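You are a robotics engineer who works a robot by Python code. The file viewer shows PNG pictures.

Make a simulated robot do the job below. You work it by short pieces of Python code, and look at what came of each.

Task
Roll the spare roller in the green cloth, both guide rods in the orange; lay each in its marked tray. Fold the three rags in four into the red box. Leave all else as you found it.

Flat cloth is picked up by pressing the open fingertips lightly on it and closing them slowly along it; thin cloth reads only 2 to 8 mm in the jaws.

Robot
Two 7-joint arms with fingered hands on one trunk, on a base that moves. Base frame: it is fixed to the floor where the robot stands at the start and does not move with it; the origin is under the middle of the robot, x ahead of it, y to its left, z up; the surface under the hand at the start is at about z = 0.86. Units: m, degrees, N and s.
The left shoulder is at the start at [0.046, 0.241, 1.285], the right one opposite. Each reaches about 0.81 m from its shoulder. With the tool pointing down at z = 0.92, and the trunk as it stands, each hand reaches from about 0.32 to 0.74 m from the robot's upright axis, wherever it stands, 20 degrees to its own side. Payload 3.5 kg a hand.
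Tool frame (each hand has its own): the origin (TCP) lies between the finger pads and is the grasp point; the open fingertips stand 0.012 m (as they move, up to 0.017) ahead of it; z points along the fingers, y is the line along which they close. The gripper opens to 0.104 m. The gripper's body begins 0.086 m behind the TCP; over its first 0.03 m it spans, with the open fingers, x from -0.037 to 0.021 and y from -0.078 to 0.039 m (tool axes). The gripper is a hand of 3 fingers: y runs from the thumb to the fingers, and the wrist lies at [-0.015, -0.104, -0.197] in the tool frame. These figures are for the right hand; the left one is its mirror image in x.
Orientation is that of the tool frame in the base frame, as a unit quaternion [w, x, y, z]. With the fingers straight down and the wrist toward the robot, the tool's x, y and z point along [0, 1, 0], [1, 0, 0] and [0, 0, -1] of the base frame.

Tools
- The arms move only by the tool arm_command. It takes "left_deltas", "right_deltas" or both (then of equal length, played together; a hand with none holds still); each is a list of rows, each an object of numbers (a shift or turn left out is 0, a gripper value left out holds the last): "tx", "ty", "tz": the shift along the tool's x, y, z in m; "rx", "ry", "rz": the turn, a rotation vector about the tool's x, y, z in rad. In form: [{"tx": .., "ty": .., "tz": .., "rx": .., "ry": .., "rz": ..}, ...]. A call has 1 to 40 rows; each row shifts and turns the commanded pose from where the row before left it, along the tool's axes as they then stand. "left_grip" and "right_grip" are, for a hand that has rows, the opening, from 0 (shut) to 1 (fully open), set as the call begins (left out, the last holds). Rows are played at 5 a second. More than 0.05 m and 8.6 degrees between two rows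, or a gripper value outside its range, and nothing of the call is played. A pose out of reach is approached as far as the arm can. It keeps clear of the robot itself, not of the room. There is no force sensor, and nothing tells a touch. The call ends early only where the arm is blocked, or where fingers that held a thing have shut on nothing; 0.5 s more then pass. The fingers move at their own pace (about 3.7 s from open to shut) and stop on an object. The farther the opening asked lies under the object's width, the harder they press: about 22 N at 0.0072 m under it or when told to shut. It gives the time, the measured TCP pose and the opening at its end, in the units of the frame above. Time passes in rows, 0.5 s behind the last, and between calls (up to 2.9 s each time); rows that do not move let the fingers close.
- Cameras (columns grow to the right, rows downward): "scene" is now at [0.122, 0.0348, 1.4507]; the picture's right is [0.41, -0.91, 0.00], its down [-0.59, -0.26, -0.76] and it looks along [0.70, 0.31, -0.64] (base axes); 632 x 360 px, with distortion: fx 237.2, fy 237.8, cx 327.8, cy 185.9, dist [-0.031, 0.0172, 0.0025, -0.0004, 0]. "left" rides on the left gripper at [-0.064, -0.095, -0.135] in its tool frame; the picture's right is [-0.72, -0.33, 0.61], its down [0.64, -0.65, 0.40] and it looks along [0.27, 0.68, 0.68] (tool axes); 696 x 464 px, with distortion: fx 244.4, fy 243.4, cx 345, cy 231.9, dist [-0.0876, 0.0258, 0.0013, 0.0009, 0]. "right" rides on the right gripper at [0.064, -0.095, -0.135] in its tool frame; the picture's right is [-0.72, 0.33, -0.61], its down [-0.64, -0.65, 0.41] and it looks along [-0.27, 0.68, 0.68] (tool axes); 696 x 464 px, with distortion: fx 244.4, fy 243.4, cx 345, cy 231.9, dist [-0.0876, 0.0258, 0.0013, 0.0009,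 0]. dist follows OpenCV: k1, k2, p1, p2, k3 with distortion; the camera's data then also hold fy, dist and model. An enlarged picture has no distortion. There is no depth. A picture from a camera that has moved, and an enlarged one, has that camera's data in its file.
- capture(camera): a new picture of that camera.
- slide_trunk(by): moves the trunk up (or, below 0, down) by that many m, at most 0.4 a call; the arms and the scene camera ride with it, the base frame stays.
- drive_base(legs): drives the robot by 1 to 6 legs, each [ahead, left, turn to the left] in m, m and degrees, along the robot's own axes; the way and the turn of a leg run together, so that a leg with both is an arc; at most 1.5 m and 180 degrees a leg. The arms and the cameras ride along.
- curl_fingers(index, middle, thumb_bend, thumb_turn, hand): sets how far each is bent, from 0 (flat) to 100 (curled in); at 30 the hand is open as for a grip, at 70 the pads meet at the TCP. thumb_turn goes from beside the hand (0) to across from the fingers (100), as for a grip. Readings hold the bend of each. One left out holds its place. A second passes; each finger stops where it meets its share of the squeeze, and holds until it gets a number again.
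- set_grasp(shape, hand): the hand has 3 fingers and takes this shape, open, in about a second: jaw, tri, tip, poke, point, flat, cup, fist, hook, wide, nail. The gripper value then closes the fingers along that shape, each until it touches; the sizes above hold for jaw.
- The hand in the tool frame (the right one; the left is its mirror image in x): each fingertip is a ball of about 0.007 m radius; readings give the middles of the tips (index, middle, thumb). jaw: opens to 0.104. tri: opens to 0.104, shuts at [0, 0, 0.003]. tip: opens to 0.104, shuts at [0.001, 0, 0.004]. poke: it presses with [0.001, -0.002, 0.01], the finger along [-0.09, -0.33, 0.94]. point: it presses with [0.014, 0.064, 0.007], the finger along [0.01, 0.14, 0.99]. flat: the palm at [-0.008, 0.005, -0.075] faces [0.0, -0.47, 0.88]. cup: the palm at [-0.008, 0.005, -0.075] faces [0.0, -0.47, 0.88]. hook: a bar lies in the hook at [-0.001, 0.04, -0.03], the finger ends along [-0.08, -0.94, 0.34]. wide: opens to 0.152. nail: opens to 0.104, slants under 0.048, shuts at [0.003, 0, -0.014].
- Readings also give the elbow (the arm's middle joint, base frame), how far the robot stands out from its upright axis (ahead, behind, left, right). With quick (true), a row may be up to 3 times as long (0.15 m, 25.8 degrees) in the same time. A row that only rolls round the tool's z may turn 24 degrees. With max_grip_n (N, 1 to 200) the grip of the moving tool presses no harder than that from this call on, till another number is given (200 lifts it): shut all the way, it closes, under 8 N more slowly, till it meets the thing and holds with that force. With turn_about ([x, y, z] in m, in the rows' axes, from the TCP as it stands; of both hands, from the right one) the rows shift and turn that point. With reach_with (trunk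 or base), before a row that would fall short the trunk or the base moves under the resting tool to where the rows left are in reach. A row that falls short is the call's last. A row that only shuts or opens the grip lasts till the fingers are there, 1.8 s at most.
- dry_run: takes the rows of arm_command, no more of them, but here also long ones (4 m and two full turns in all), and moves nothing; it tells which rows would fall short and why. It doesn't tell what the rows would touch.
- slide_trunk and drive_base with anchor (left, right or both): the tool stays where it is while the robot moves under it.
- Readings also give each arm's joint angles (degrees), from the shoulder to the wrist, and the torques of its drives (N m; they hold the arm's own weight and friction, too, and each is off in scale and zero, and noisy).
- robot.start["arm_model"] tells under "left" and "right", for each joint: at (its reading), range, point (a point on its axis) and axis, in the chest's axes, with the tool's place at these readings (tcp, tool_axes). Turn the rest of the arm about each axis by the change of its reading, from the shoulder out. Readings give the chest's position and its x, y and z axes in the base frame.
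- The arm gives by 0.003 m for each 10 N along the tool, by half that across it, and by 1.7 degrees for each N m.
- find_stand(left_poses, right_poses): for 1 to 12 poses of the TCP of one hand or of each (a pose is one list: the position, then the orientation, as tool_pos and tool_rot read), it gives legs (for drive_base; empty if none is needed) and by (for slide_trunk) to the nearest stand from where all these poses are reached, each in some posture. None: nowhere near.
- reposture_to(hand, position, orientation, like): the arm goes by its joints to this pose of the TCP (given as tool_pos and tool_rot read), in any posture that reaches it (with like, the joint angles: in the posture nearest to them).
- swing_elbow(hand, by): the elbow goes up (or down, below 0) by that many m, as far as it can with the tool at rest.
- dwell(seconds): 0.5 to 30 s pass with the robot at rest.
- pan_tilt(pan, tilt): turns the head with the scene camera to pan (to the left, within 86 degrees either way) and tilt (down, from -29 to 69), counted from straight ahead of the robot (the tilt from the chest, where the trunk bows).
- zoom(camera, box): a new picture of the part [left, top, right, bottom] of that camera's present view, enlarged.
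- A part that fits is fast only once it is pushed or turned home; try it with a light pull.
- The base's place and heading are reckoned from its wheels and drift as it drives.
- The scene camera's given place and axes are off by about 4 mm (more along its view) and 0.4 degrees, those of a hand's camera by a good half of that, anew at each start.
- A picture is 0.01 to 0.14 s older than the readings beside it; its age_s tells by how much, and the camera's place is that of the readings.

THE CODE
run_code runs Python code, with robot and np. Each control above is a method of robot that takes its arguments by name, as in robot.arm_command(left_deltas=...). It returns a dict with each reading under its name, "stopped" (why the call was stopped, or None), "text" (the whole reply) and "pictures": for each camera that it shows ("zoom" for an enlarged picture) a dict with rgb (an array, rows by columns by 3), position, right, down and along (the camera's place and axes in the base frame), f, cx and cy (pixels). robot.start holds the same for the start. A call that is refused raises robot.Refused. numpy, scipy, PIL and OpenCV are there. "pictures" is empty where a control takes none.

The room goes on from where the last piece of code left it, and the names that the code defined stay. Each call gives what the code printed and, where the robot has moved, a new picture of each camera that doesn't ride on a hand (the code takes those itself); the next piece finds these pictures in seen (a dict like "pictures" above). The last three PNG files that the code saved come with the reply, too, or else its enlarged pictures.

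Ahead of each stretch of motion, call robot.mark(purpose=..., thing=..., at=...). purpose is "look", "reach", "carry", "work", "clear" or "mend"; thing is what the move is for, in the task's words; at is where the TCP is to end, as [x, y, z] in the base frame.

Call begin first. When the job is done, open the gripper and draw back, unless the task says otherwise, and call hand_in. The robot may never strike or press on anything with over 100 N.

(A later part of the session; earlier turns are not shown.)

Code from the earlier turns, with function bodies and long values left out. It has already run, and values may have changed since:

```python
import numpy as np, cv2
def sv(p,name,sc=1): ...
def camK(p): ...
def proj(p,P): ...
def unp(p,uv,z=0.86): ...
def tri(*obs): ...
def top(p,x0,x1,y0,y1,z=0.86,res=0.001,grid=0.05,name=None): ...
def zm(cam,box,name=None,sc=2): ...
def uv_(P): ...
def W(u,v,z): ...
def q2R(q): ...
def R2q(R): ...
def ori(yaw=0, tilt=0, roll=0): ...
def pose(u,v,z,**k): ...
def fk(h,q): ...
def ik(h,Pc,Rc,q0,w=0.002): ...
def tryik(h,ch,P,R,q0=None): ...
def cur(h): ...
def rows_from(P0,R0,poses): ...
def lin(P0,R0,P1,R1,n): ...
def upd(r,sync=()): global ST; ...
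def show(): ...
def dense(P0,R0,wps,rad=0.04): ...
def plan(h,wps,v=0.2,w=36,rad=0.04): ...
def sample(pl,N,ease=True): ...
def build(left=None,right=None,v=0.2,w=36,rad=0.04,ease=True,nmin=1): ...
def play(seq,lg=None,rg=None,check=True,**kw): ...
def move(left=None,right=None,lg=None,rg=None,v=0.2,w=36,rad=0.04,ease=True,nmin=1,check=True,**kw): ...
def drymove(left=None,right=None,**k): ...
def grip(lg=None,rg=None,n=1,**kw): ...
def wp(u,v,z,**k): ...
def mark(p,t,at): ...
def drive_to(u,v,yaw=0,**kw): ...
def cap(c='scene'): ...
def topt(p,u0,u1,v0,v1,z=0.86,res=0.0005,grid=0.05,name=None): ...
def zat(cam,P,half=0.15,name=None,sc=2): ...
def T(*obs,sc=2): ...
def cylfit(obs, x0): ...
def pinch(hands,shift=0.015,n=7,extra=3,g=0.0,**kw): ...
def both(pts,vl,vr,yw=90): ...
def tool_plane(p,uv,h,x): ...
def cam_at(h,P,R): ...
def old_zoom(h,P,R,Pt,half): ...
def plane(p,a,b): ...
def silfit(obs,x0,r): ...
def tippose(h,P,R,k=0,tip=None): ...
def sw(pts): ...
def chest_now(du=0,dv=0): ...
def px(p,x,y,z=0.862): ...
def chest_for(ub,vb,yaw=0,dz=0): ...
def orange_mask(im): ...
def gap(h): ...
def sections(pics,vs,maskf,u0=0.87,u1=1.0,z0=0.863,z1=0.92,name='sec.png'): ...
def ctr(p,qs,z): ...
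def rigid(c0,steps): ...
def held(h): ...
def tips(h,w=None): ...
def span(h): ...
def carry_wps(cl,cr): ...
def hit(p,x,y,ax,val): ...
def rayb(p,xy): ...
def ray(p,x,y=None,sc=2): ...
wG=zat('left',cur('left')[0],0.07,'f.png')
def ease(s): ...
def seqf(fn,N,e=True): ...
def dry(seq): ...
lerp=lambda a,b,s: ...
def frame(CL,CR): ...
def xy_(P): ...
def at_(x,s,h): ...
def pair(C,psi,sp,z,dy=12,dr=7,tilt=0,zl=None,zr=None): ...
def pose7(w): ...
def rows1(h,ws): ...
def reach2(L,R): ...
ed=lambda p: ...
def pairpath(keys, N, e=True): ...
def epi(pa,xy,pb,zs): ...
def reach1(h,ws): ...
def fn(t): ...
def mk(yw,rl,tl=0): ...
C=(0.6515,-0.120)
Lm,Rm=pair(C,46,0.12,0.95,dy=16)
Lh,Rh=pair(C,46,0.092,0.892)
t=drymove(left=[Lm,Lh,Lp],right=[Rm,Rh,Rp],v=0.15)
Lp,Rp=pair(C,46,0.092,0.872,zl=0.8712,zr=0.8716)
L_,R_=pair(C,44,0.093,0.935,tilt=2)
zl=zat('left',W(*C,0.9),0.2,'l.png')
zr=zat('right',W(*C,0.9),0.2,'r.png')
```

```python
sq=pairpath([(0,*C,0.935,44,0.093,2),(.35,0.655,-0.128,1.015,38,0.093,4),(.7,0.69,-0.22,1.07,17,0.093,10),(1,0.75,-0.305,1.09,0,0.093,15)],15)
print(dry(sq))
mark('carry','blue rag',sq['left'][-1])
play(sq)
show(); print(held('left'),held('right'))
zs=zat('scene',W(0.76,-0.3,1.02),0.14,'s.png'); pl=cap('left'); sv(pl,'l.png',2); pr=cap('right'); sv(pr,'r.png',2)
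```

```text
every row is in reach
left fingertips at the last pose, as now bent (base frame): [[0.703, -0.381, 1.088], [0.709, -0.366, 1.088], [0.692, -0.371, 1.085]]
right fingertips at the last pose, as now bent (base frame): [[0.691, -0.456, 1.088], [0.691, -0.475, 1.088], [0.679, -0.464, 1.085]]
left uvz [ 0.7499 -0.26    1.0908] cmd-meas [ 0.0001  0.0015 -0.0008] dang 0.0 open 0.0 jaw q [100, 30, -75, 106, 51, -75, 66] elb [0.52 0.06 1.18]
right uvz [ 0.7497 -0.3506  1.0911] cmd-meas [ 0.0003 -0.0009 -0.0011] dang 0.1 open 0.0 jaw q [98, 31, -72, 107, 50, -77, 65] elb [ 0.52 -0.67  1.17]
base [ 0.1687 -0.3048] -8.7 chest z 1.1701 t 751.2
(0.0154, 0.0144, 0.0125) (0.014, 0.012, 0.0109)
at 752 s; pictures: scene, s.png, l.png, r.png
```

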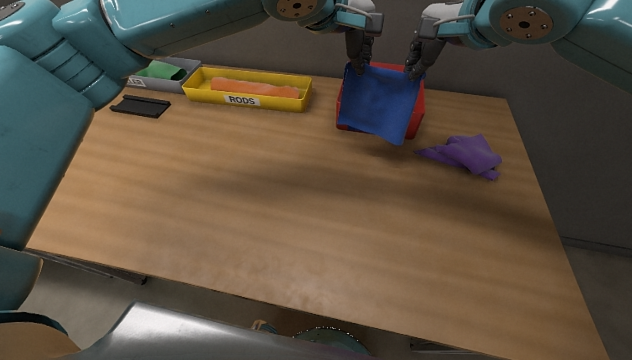

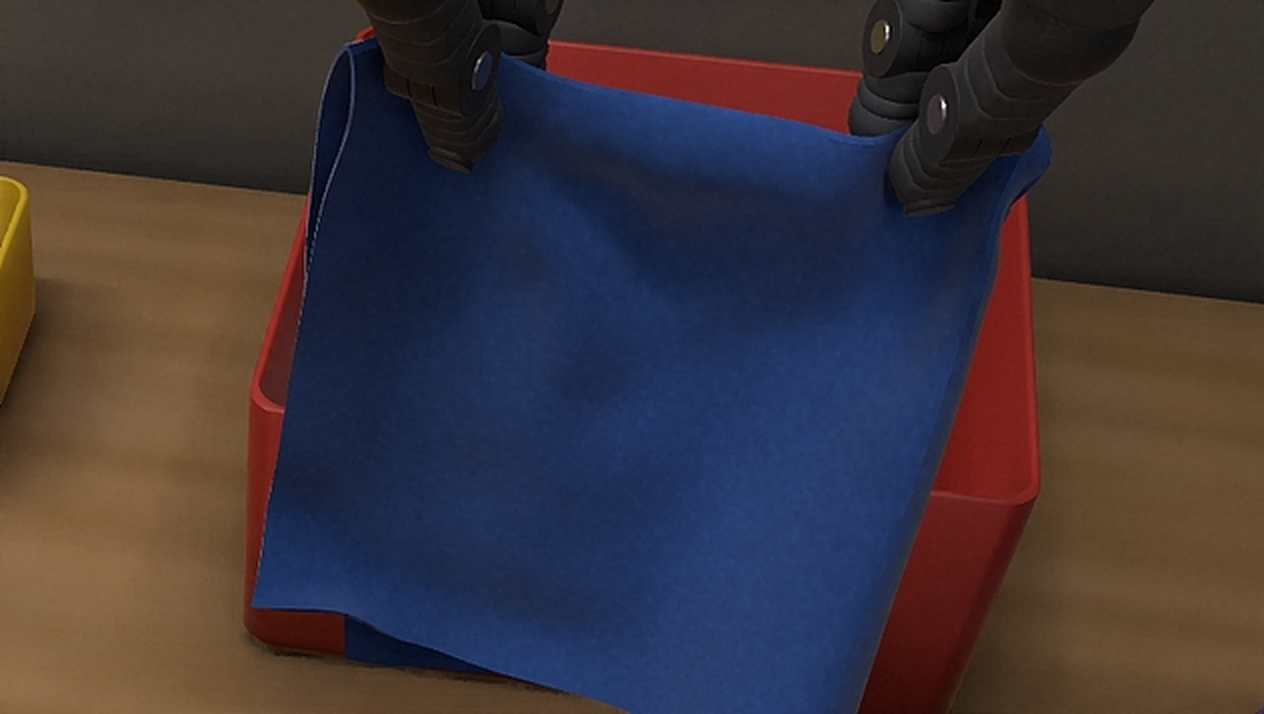

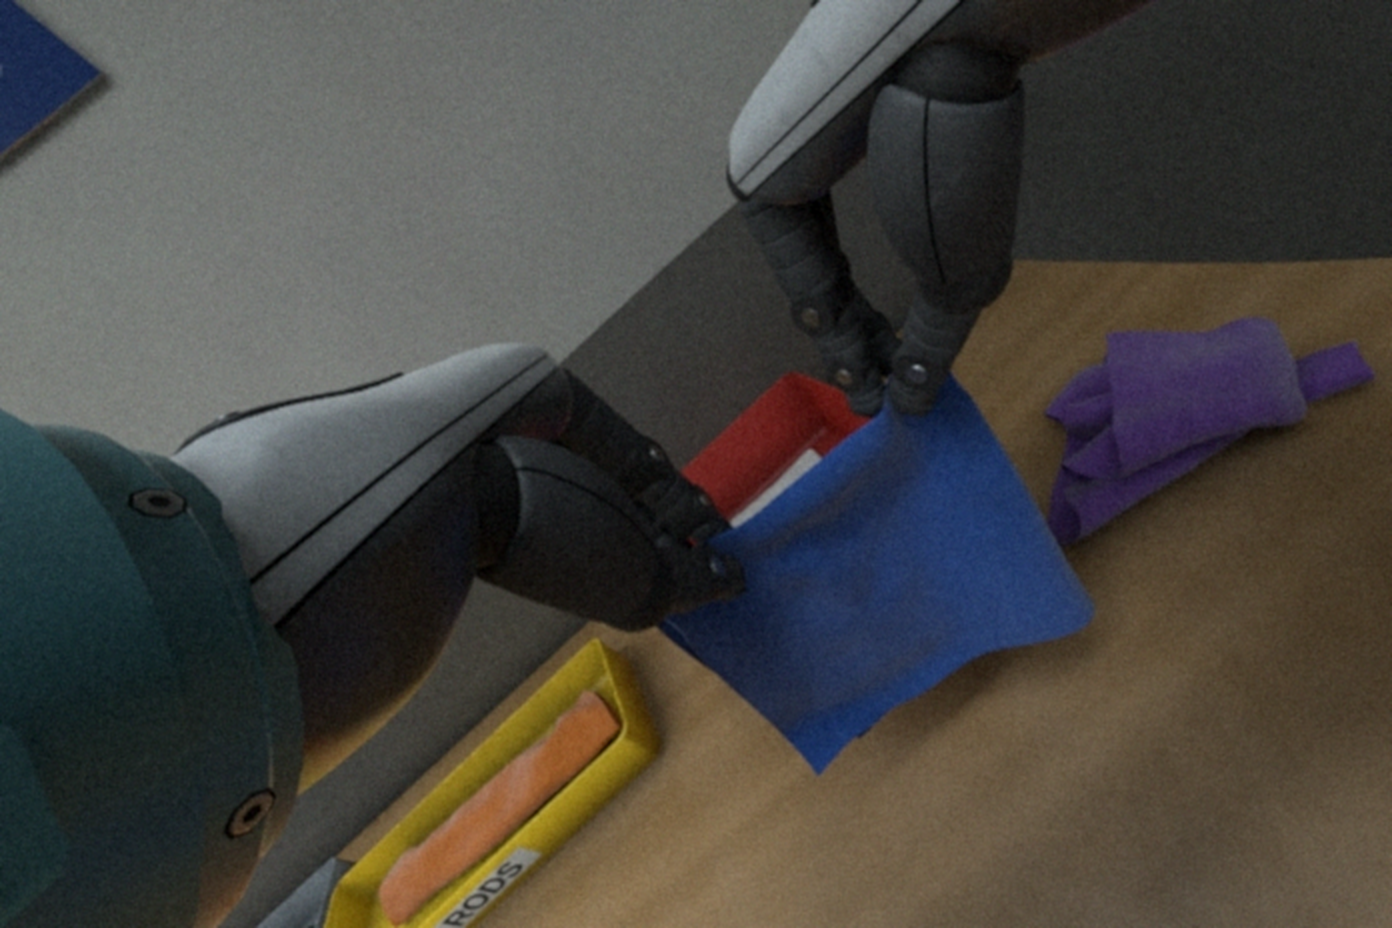

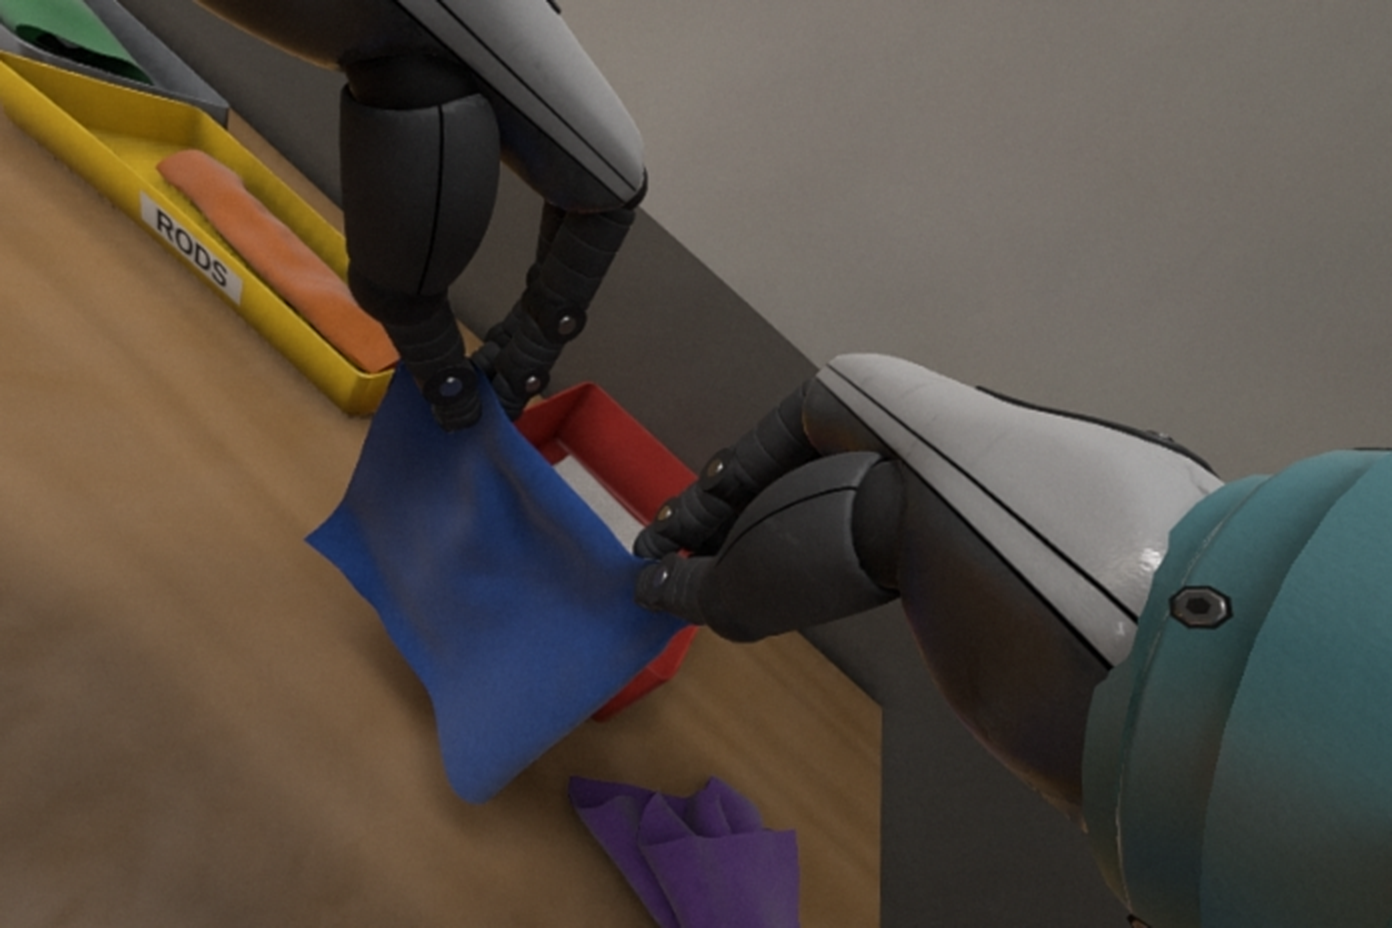

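```python
print(px(pr,668,678,0.95),px(pr,588,383,0.95),px(pl,793,372,0.95))
T((pr,(472,802)),(pl,(1092,615))); T((pr,(305,540)),(pl,(819,773)))
sq=pairpath([(0,0.75,-0.305,1.09,0,0.093,15),(.33,0.84,-0.309,1.05,0,0.093,18),(.61,0.905,-0.31,0.997,0,0.093,22),(.85,0.95,-0.31,0.95,0,0.093,27),(1,0.972,-0.31,0.926,0,0.093,31)],16)
t=dry(sq); print(t)
if 'short' not in t:
    mark('carry','blue rag',sq['left'][-1])
    play(sq)
    show(); print(held('left'),held('right'))
    zs=zat('scene',W(0.92,-0.31,0.92),0.16,'s.png'); pl=cap('left'); sv(pl,'l.png',2); pr=cap('right'); sv(pr,'r.png',2)
```

```text
[ 0.8271 -0.4167  0.95  ] [ 1.0301 -0.202   0.95  ] [ 1.0437 -0.4188  0.95  ]
[ 0.7027 -0.3624  0.9553] [0.0022, 0.0022]
[ 0.7258 -0.2259  0.9711] [0.0012, 0.0012]
every row is in reach
left fingertips at the last pose, as now bent (base frame): [[0.923, -0.421, 0.926], [0.928, -0.406, 0.925], [0.913, -0.412, 0.92]]
right fingertips at the last pose, as now bent (base frame): [[0.91, -0.496, 0.925], [0.91, -0.515, 0.925], [0.899, -0.504, 0.92]]
left uvz [ 0.9727 -0.2657  0.9278] cmd-meas [-0.0007  0.0022 -0.0018] dang 0.4 open 0.0 jaw q [84, -1, -81, 24, 47, -13, 37] elb [ 0.54 -0.1   1.09]
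right uvz [ 0.9708 -0.3564  0.9272] cmd-meas [ 0.0012 -0.0001 -0.0012] dang 0.3 open 0.0 jaw q [82, 5, -76, 34, 36, -18, 43] elb [ 0.54 -0.54  1.08]
base [ 0.1687 -0.3048] -8.7 chest z 1.1694 t 755.9
(0.0154, 0.0144, 0.0137) (0.014, 0.012, 0.0109)
at 756 s; pictures: scene, s.png, l.png, r.png
```

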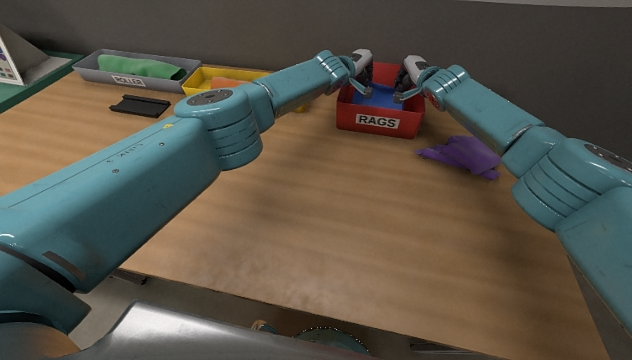

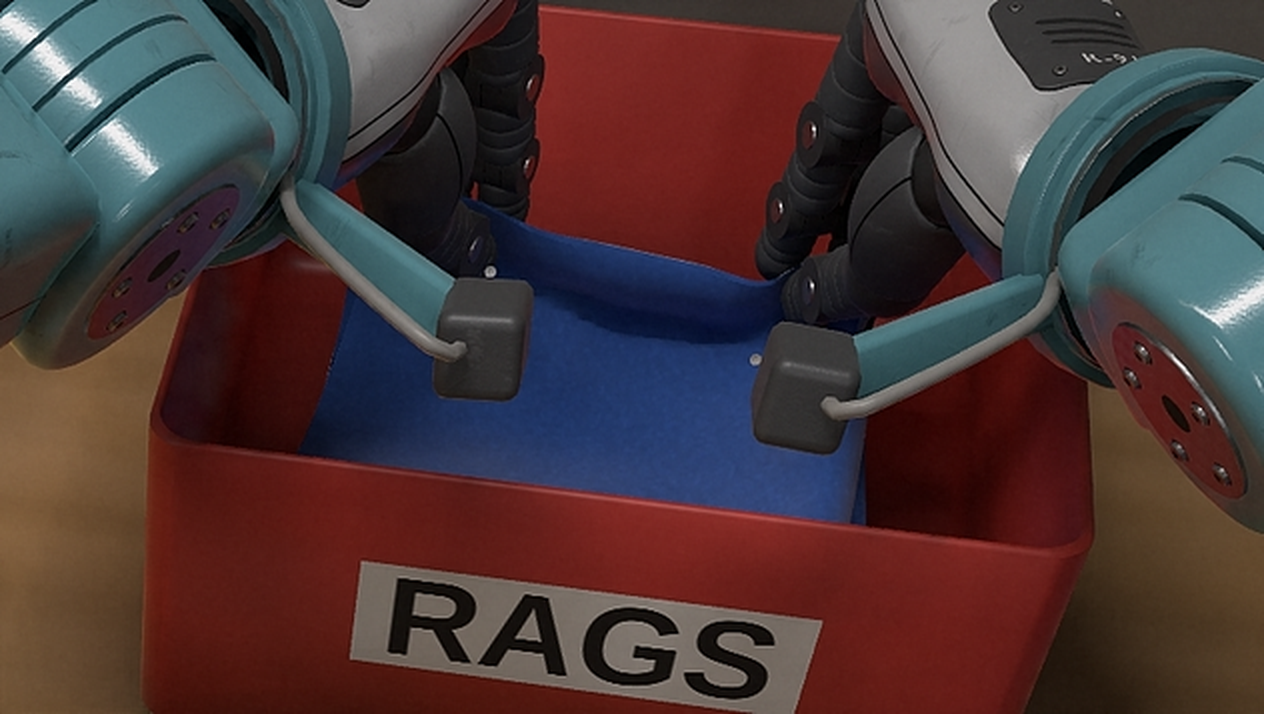

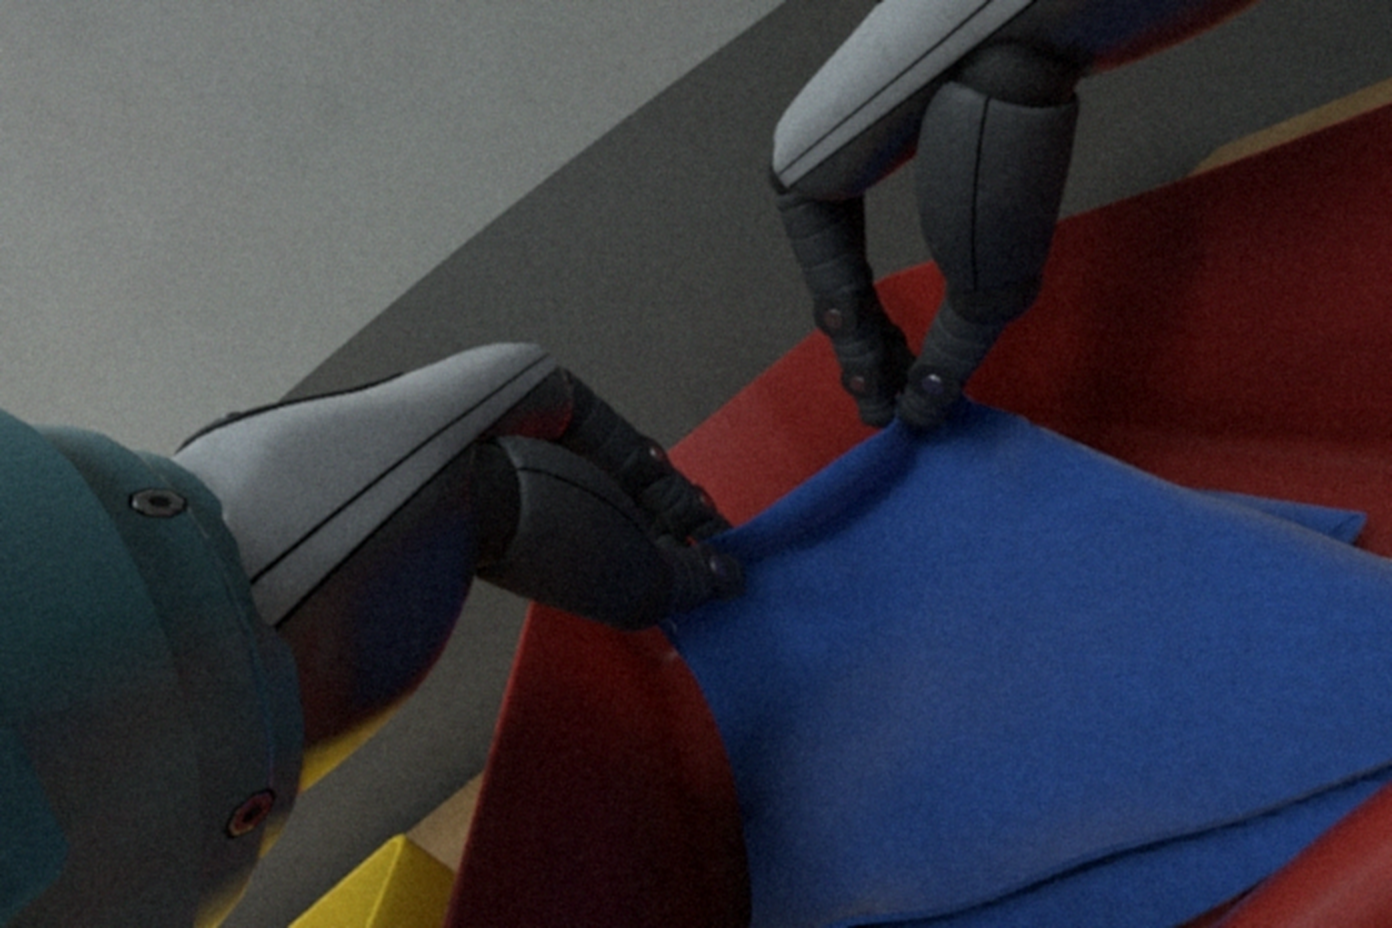

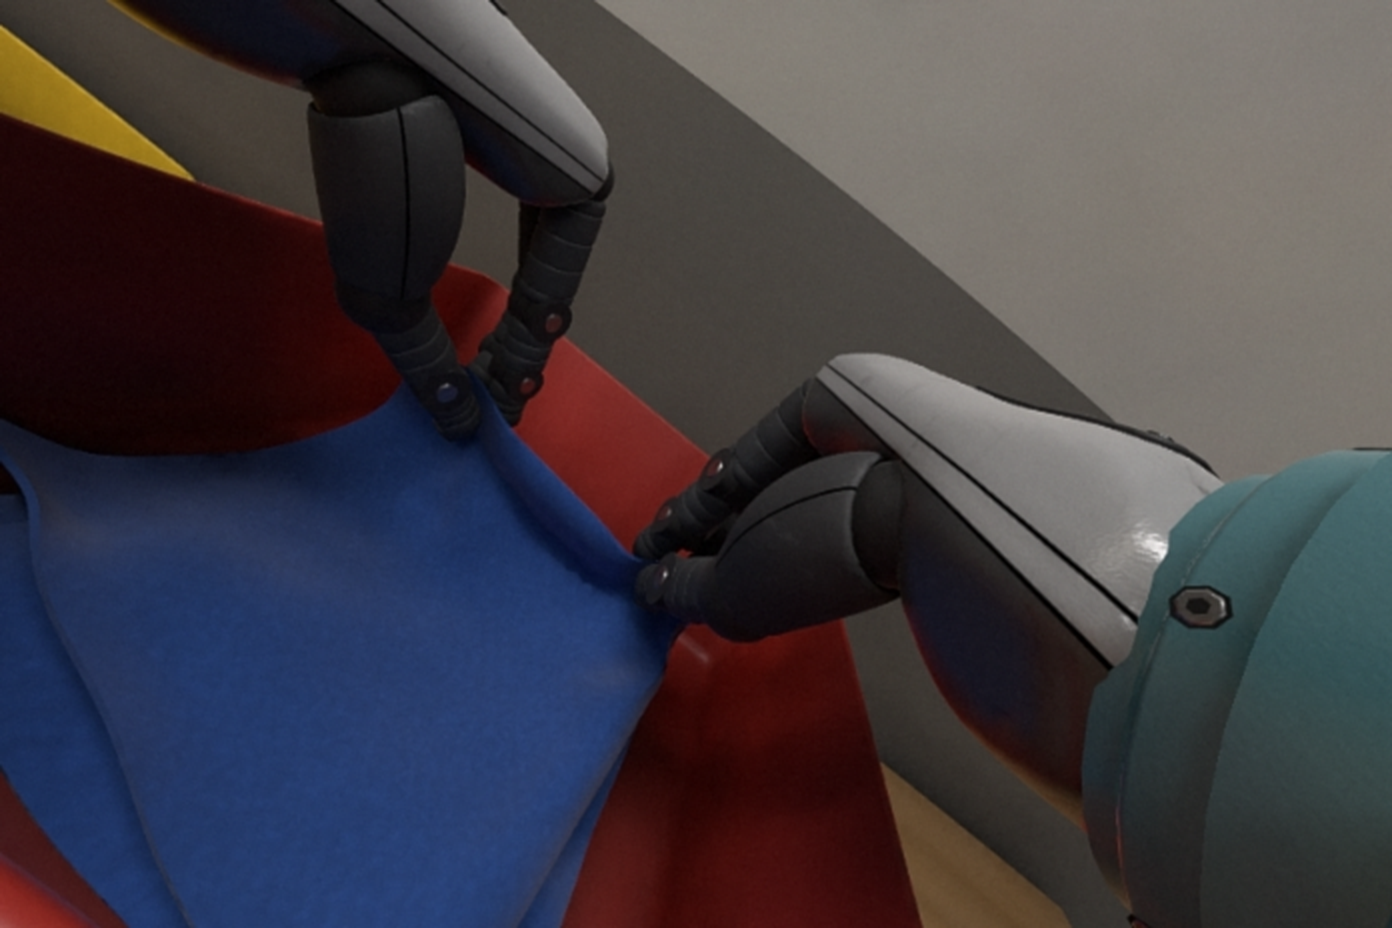

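```python
def curve3d(pa,pts,pb,poly,z0=0.86,z1=1.0):
    poly=np.array(poly,float); dense=np.vstack([np.linspace(poly[i],poly[i+1],60) for i in range(len(poly)-1)])
    out=[]
    for q in pts:
        zs=np.linspace(z0,z1,281); X=np.array([hit(pa,*q,2,z) for z in zs]); uv=proj(pb,np.array([W(*x) for x in X]))*2
        dd=np.linalg.norm(uv[:,None]-dense[None],axis=2).min(1); dd=np.nan_to_num(dd,nan=1e9); i=dd.argmin(); out.append((X[i].round(3).tolist(),round(float(dd[i]),1)))
    return out
print(curve3d(pl,[(950,912),(1050,875),(1200,835),(1350,788)],pr,[(0,455),(30,500),(35,560),(70,655),(115,745),(150,850),(190,925)],z1=0.97))
print(curve3d(pl,[(1200,920),(1240,898)],pr,[(0,770),(60,850),(125,925)],z1=0.97))
print(hit(pl,1362,515,2,0.885),hit(pl,1362,515,1,-0.38))
```

```text
[([0.86, -0.267, 0.906], 0.3), ([0.854, -0.282, 0.91], 0.7), ([0.853, -0.302, 0.898], 0.7), ([0.846, -0.318, 0.903], 0.6)]
[([0.849, -0.294, 0.895], 28.4), ([0.845, -0.298, 0.903], 22.0)]
[ 0.87579195 -0.37913658  0.885     ] [ 0.8763384  -0.38        0.88402022]
at 756 s; pictures: none, as the robot has not moved
```

```python
mark('clear','blue rag',W(0.93,-0.26,1.0))
grip(lg=0.3,rg=0.3,n=6)
pl=cap('left'); sv(pl,'l.png',2); pr=cap('right'); sv(pr,'r.png',2)
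pS=zat('scene',W(0.79,-0.54,0.89),0.13,'p.png')
```

```text
at 758 s; pictures: scene, l.png, r.png, p.png
```

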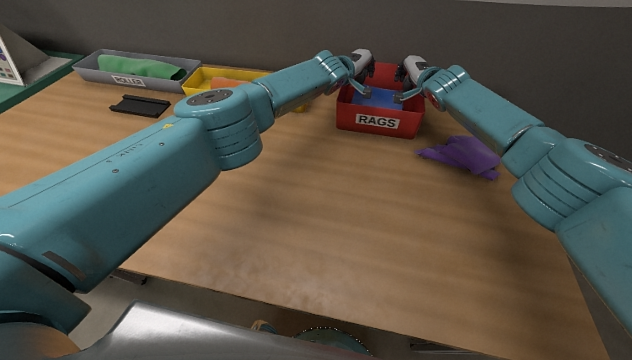

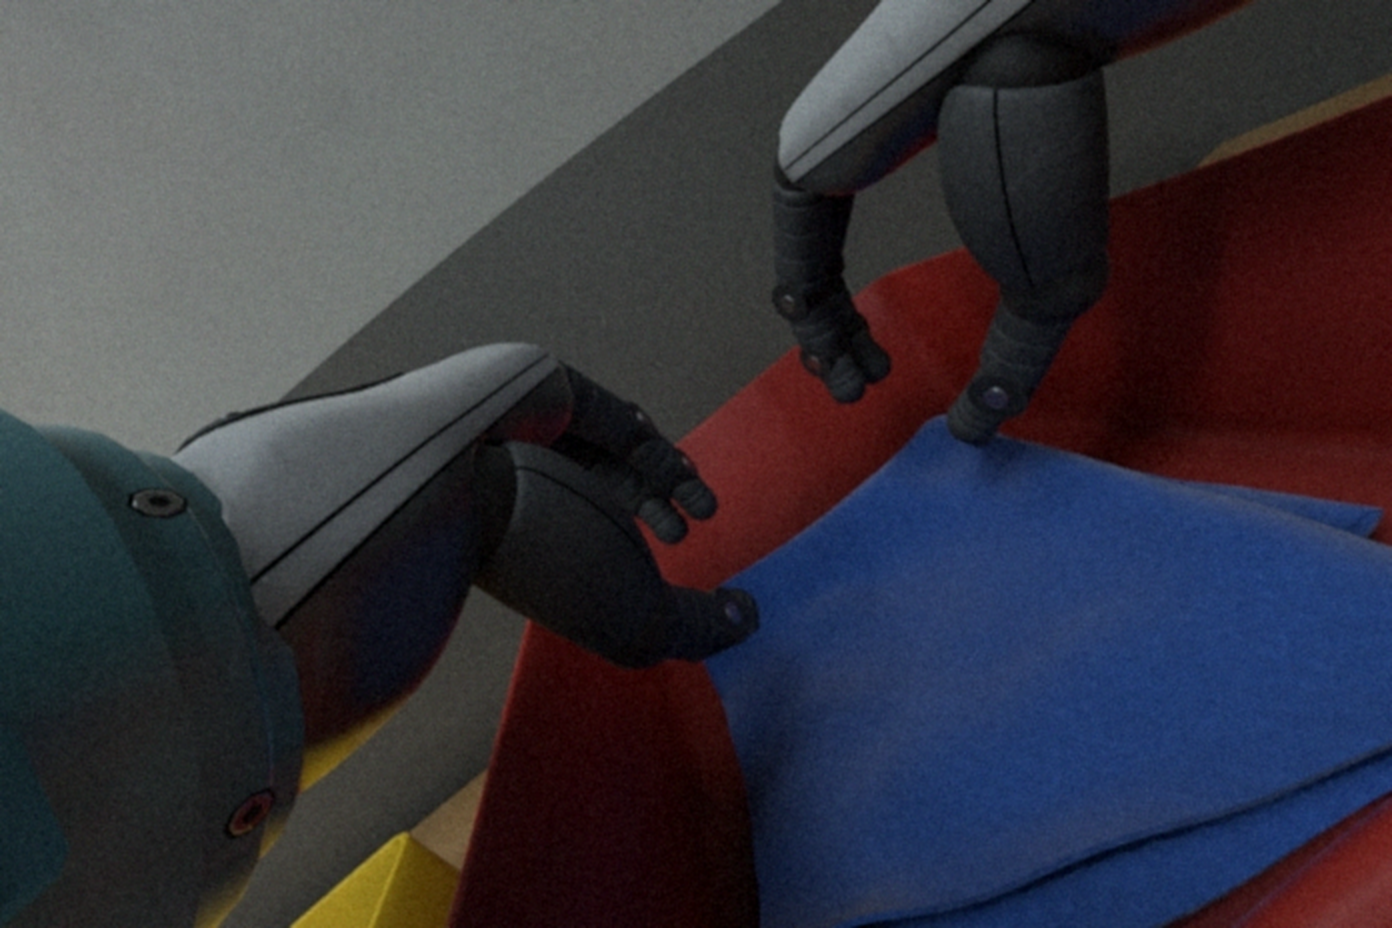

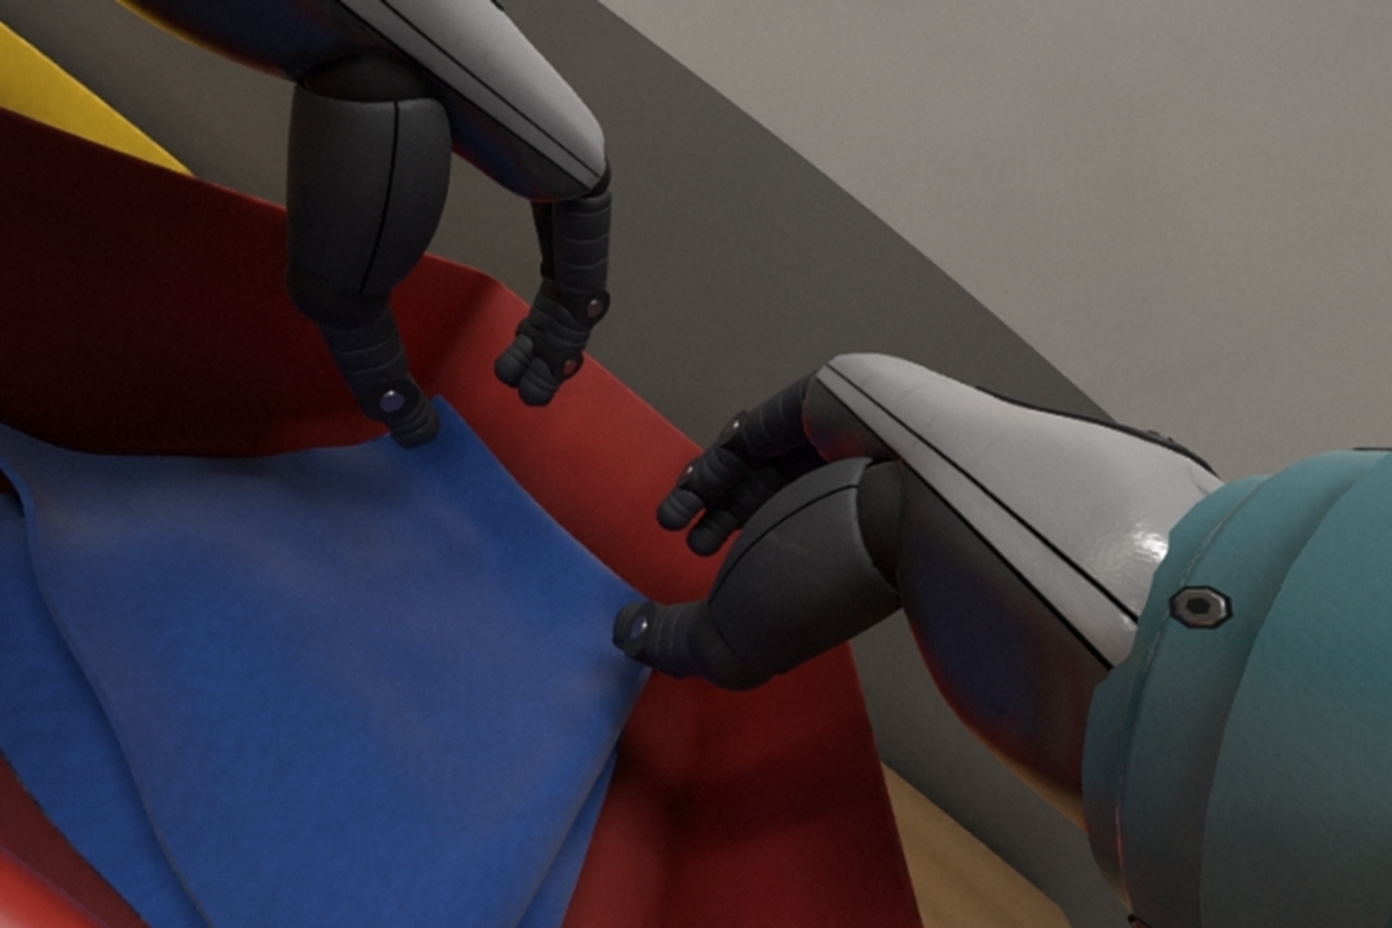

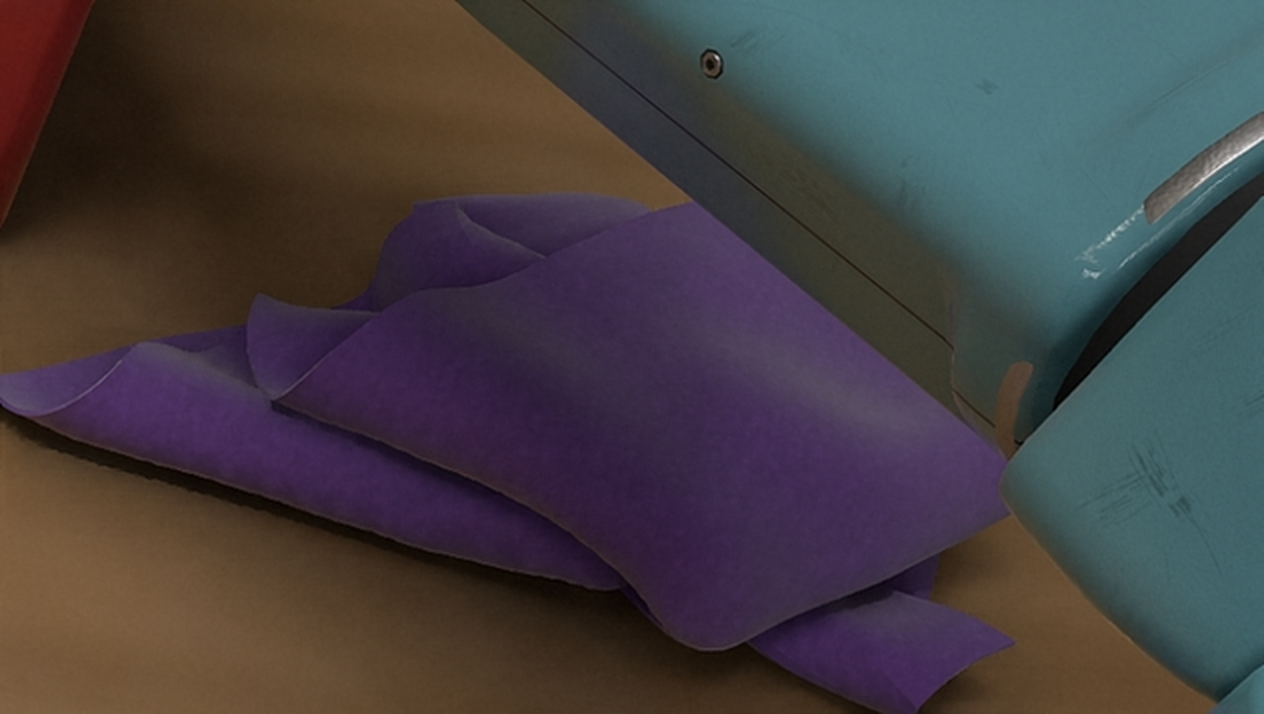

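```python
a,b=pair((0.945,-0.31),0,0.10,1.005,tilt=22)
mark('clear','blue rag',a)
move(left=[a],right=[b],v=0.15)
pl=cap('left'); sv(pl,'l.png',2); pr=cap('right'); sv(pr,'r.png',2)
pS=zat('scene',W(0.79,-0.54,0.89),0.13,'p.png')
```

```text
at 760 s; pictures: scene, l.png, r.png, p.png
```

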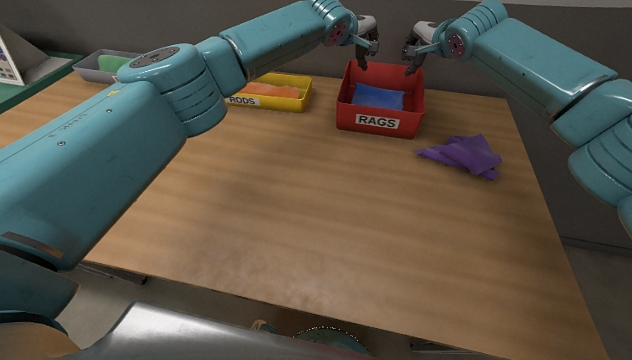

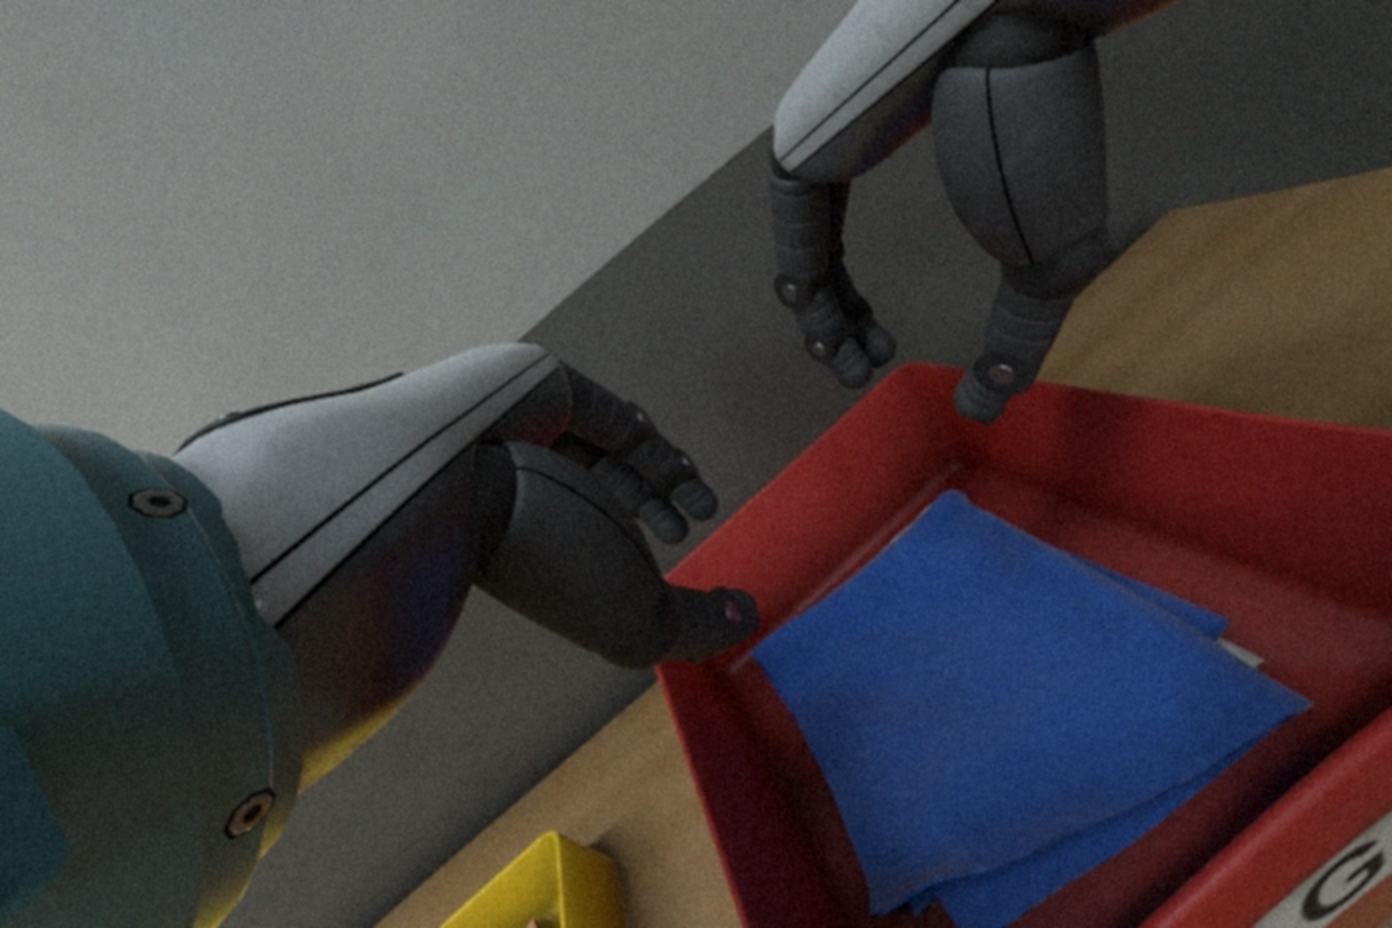

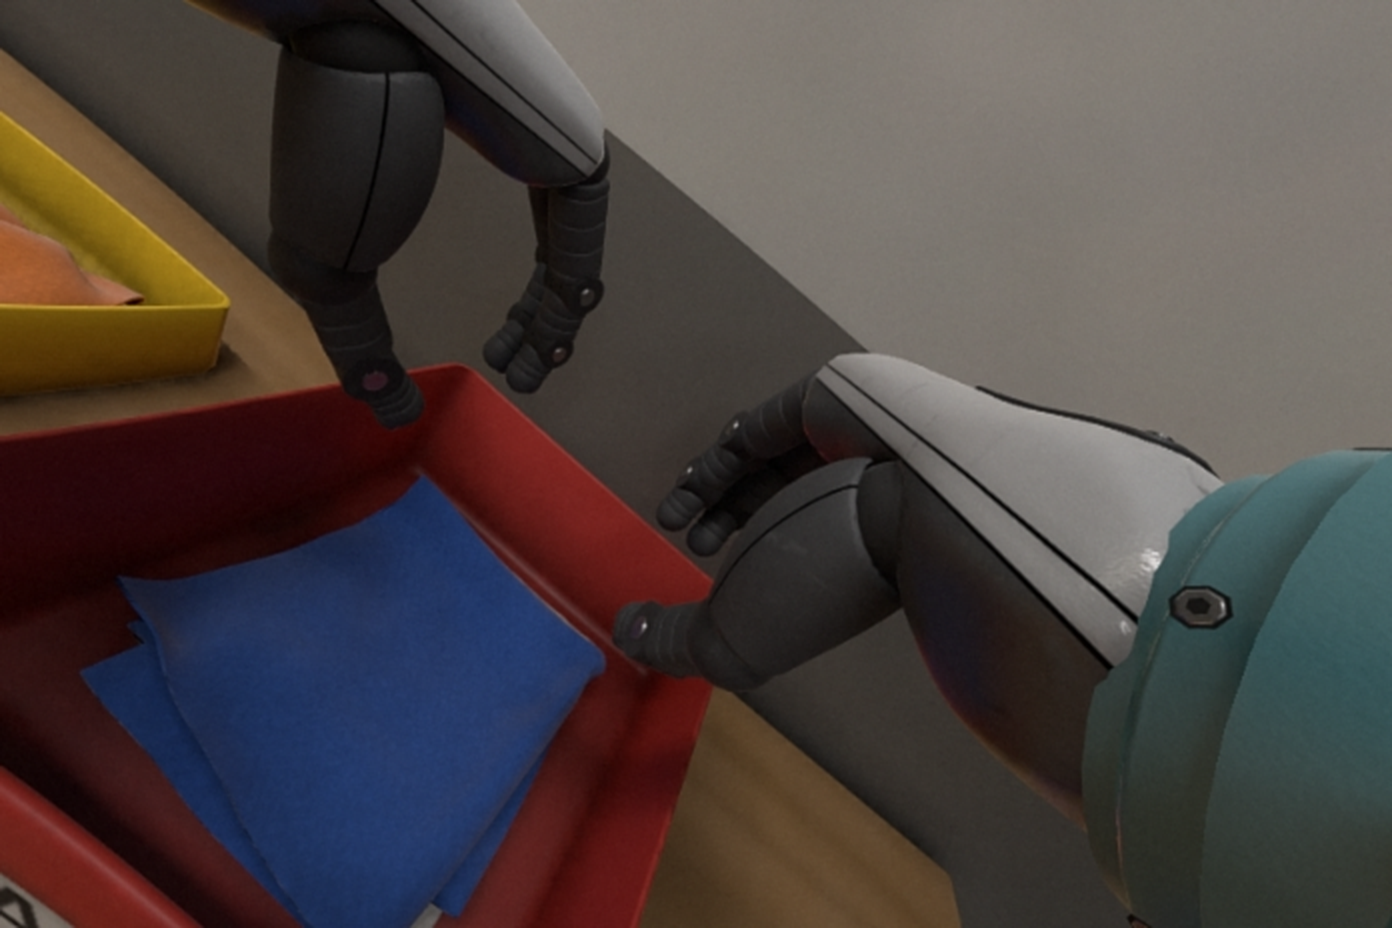

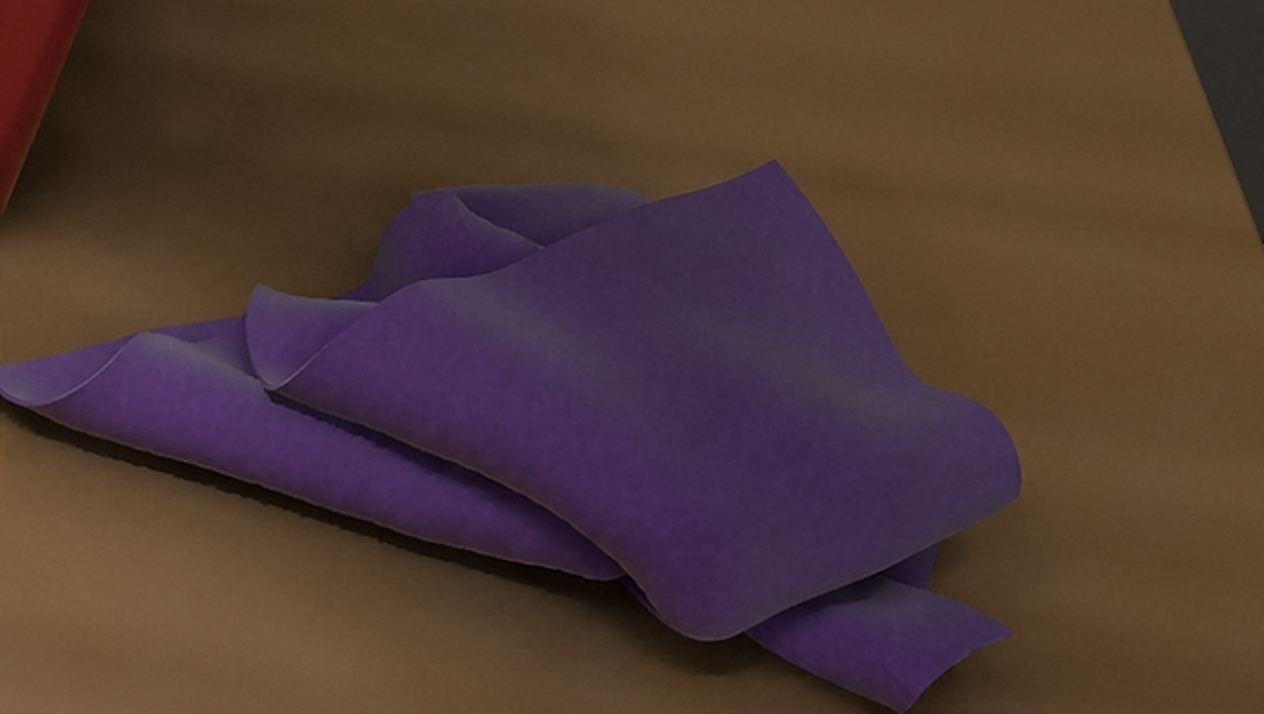

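```python
PK=T((pS,(776,160)),(wG,(993,12)))
print(uv_(wG['position']))
print([px(pS,1012,632,z) for z in (0.865,0.875,0.885)],[px(pS,903,712,z) for z in (0.865,0.875)])
L2=wp(0.80,-0.20,1.05,yaw=-20,roll=-30,tilt=12); L3=wp(0.70,-0.14,1.03,yaw=-30,roll=-65)
R2=wp(0.87,-0.47,1.02,yaw=25,roll=8,tilt=12); R3=wp(0.80,-0.60,0.985,yaw=35,roll=10,tilt=5)
print(drymove(left=[L2,L3],right=[R2,R3]))
```

```text
[ 0.8438 -0.5687  0.9052] [0.0011, 0.0011]
[0.6094 0.011  1.1663]
[array([ 0.7538, -0.6222,  0.865 ]), array([ 0.7442, -0.6147,  0.875 ]), array([ 0.7346, -0.6072,  0.885 ])] [array([ 0.7271, -0.5964,  0.865 ]), array([ 0.718 , -0.5896,  0.875 ])]
every row is in reach
left fingertips at the last pose, as now bent (base frame): [[0.683, -0.267, 1.035], [0.689, -0.262, 1.019], [0.65, -0.235, 1.029]]
right fingertips at the last pose, as now bent (base frame): [[0.713, -0.701, 0.985], [0.721, -0.716, 0.982], [0.674, -0.727, 0.981]]
at 760 s; pictures: scene
```

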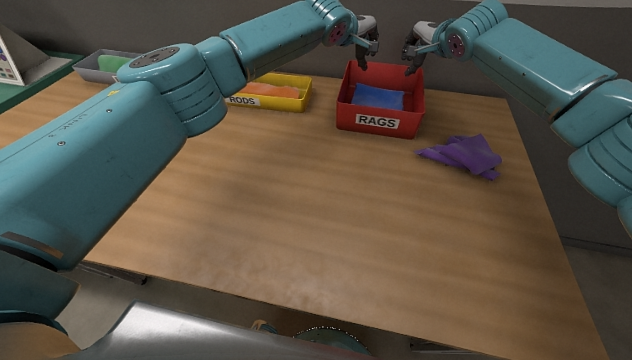

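```python
R2=wp(0.87,-0.47,1.02,yaw=20,roll=8,tilt=12); R3=wp(0.785,-0.645,0.955,yaw=20,roll=22,tilt=5)
print(drymove(left=[L2,L3],right=[R2,R3]))
mark('reach','purple rag',R3)
move(left=[L2,L3],right=[R2,R3],v=0.2,rg=0.22)
show()
q1=zat('right',W(0.79,-0.57,0.885),0.13,'r.png'); q2=zat('left',W(0.80,-0.57,0.885),0.1,'l.png'); q3=zat('scene',W(0.79,-0.57,0.885),0.1,'s.png')
```

```text
every row is in reach
left fingertips at the last pose, as now bent (base frame): [[0.683, -0.267, 1.035], [0.689, -0.262, 1.019], [0.65, -0.235, 1.029]]
right fingertips at the last pose, as now bent (base frame): [[0.695, -0.748, 0.956], [0.698, -0.763, 0.95], [0.65, -0.763, 0.951]]
left uvz [ 0.7006 -0.14    1.0314] cmd-meas [-0.0006  0.     -0.0014] dang 0.3 open 0.031 jaw q [68, 49, -53, 80, 132, -64, 4] elb [0.43 0.15 1.07]
right uvz [ 0.7838 -0.6449  0.9558] cmd-meas [ 0.0012 -0.0001 -0.0008] dang 0.1 open 0.0226 jaw q [78, 58, -65, 70, 107, -56, -12] elb [ 0.42 -0.79  1.11]
base [ 0.1687 -0.3048] -8.7 chest z 1.1706 t 762.5
at 763 s; pictures: scene, r.png, l.png, s.png
```

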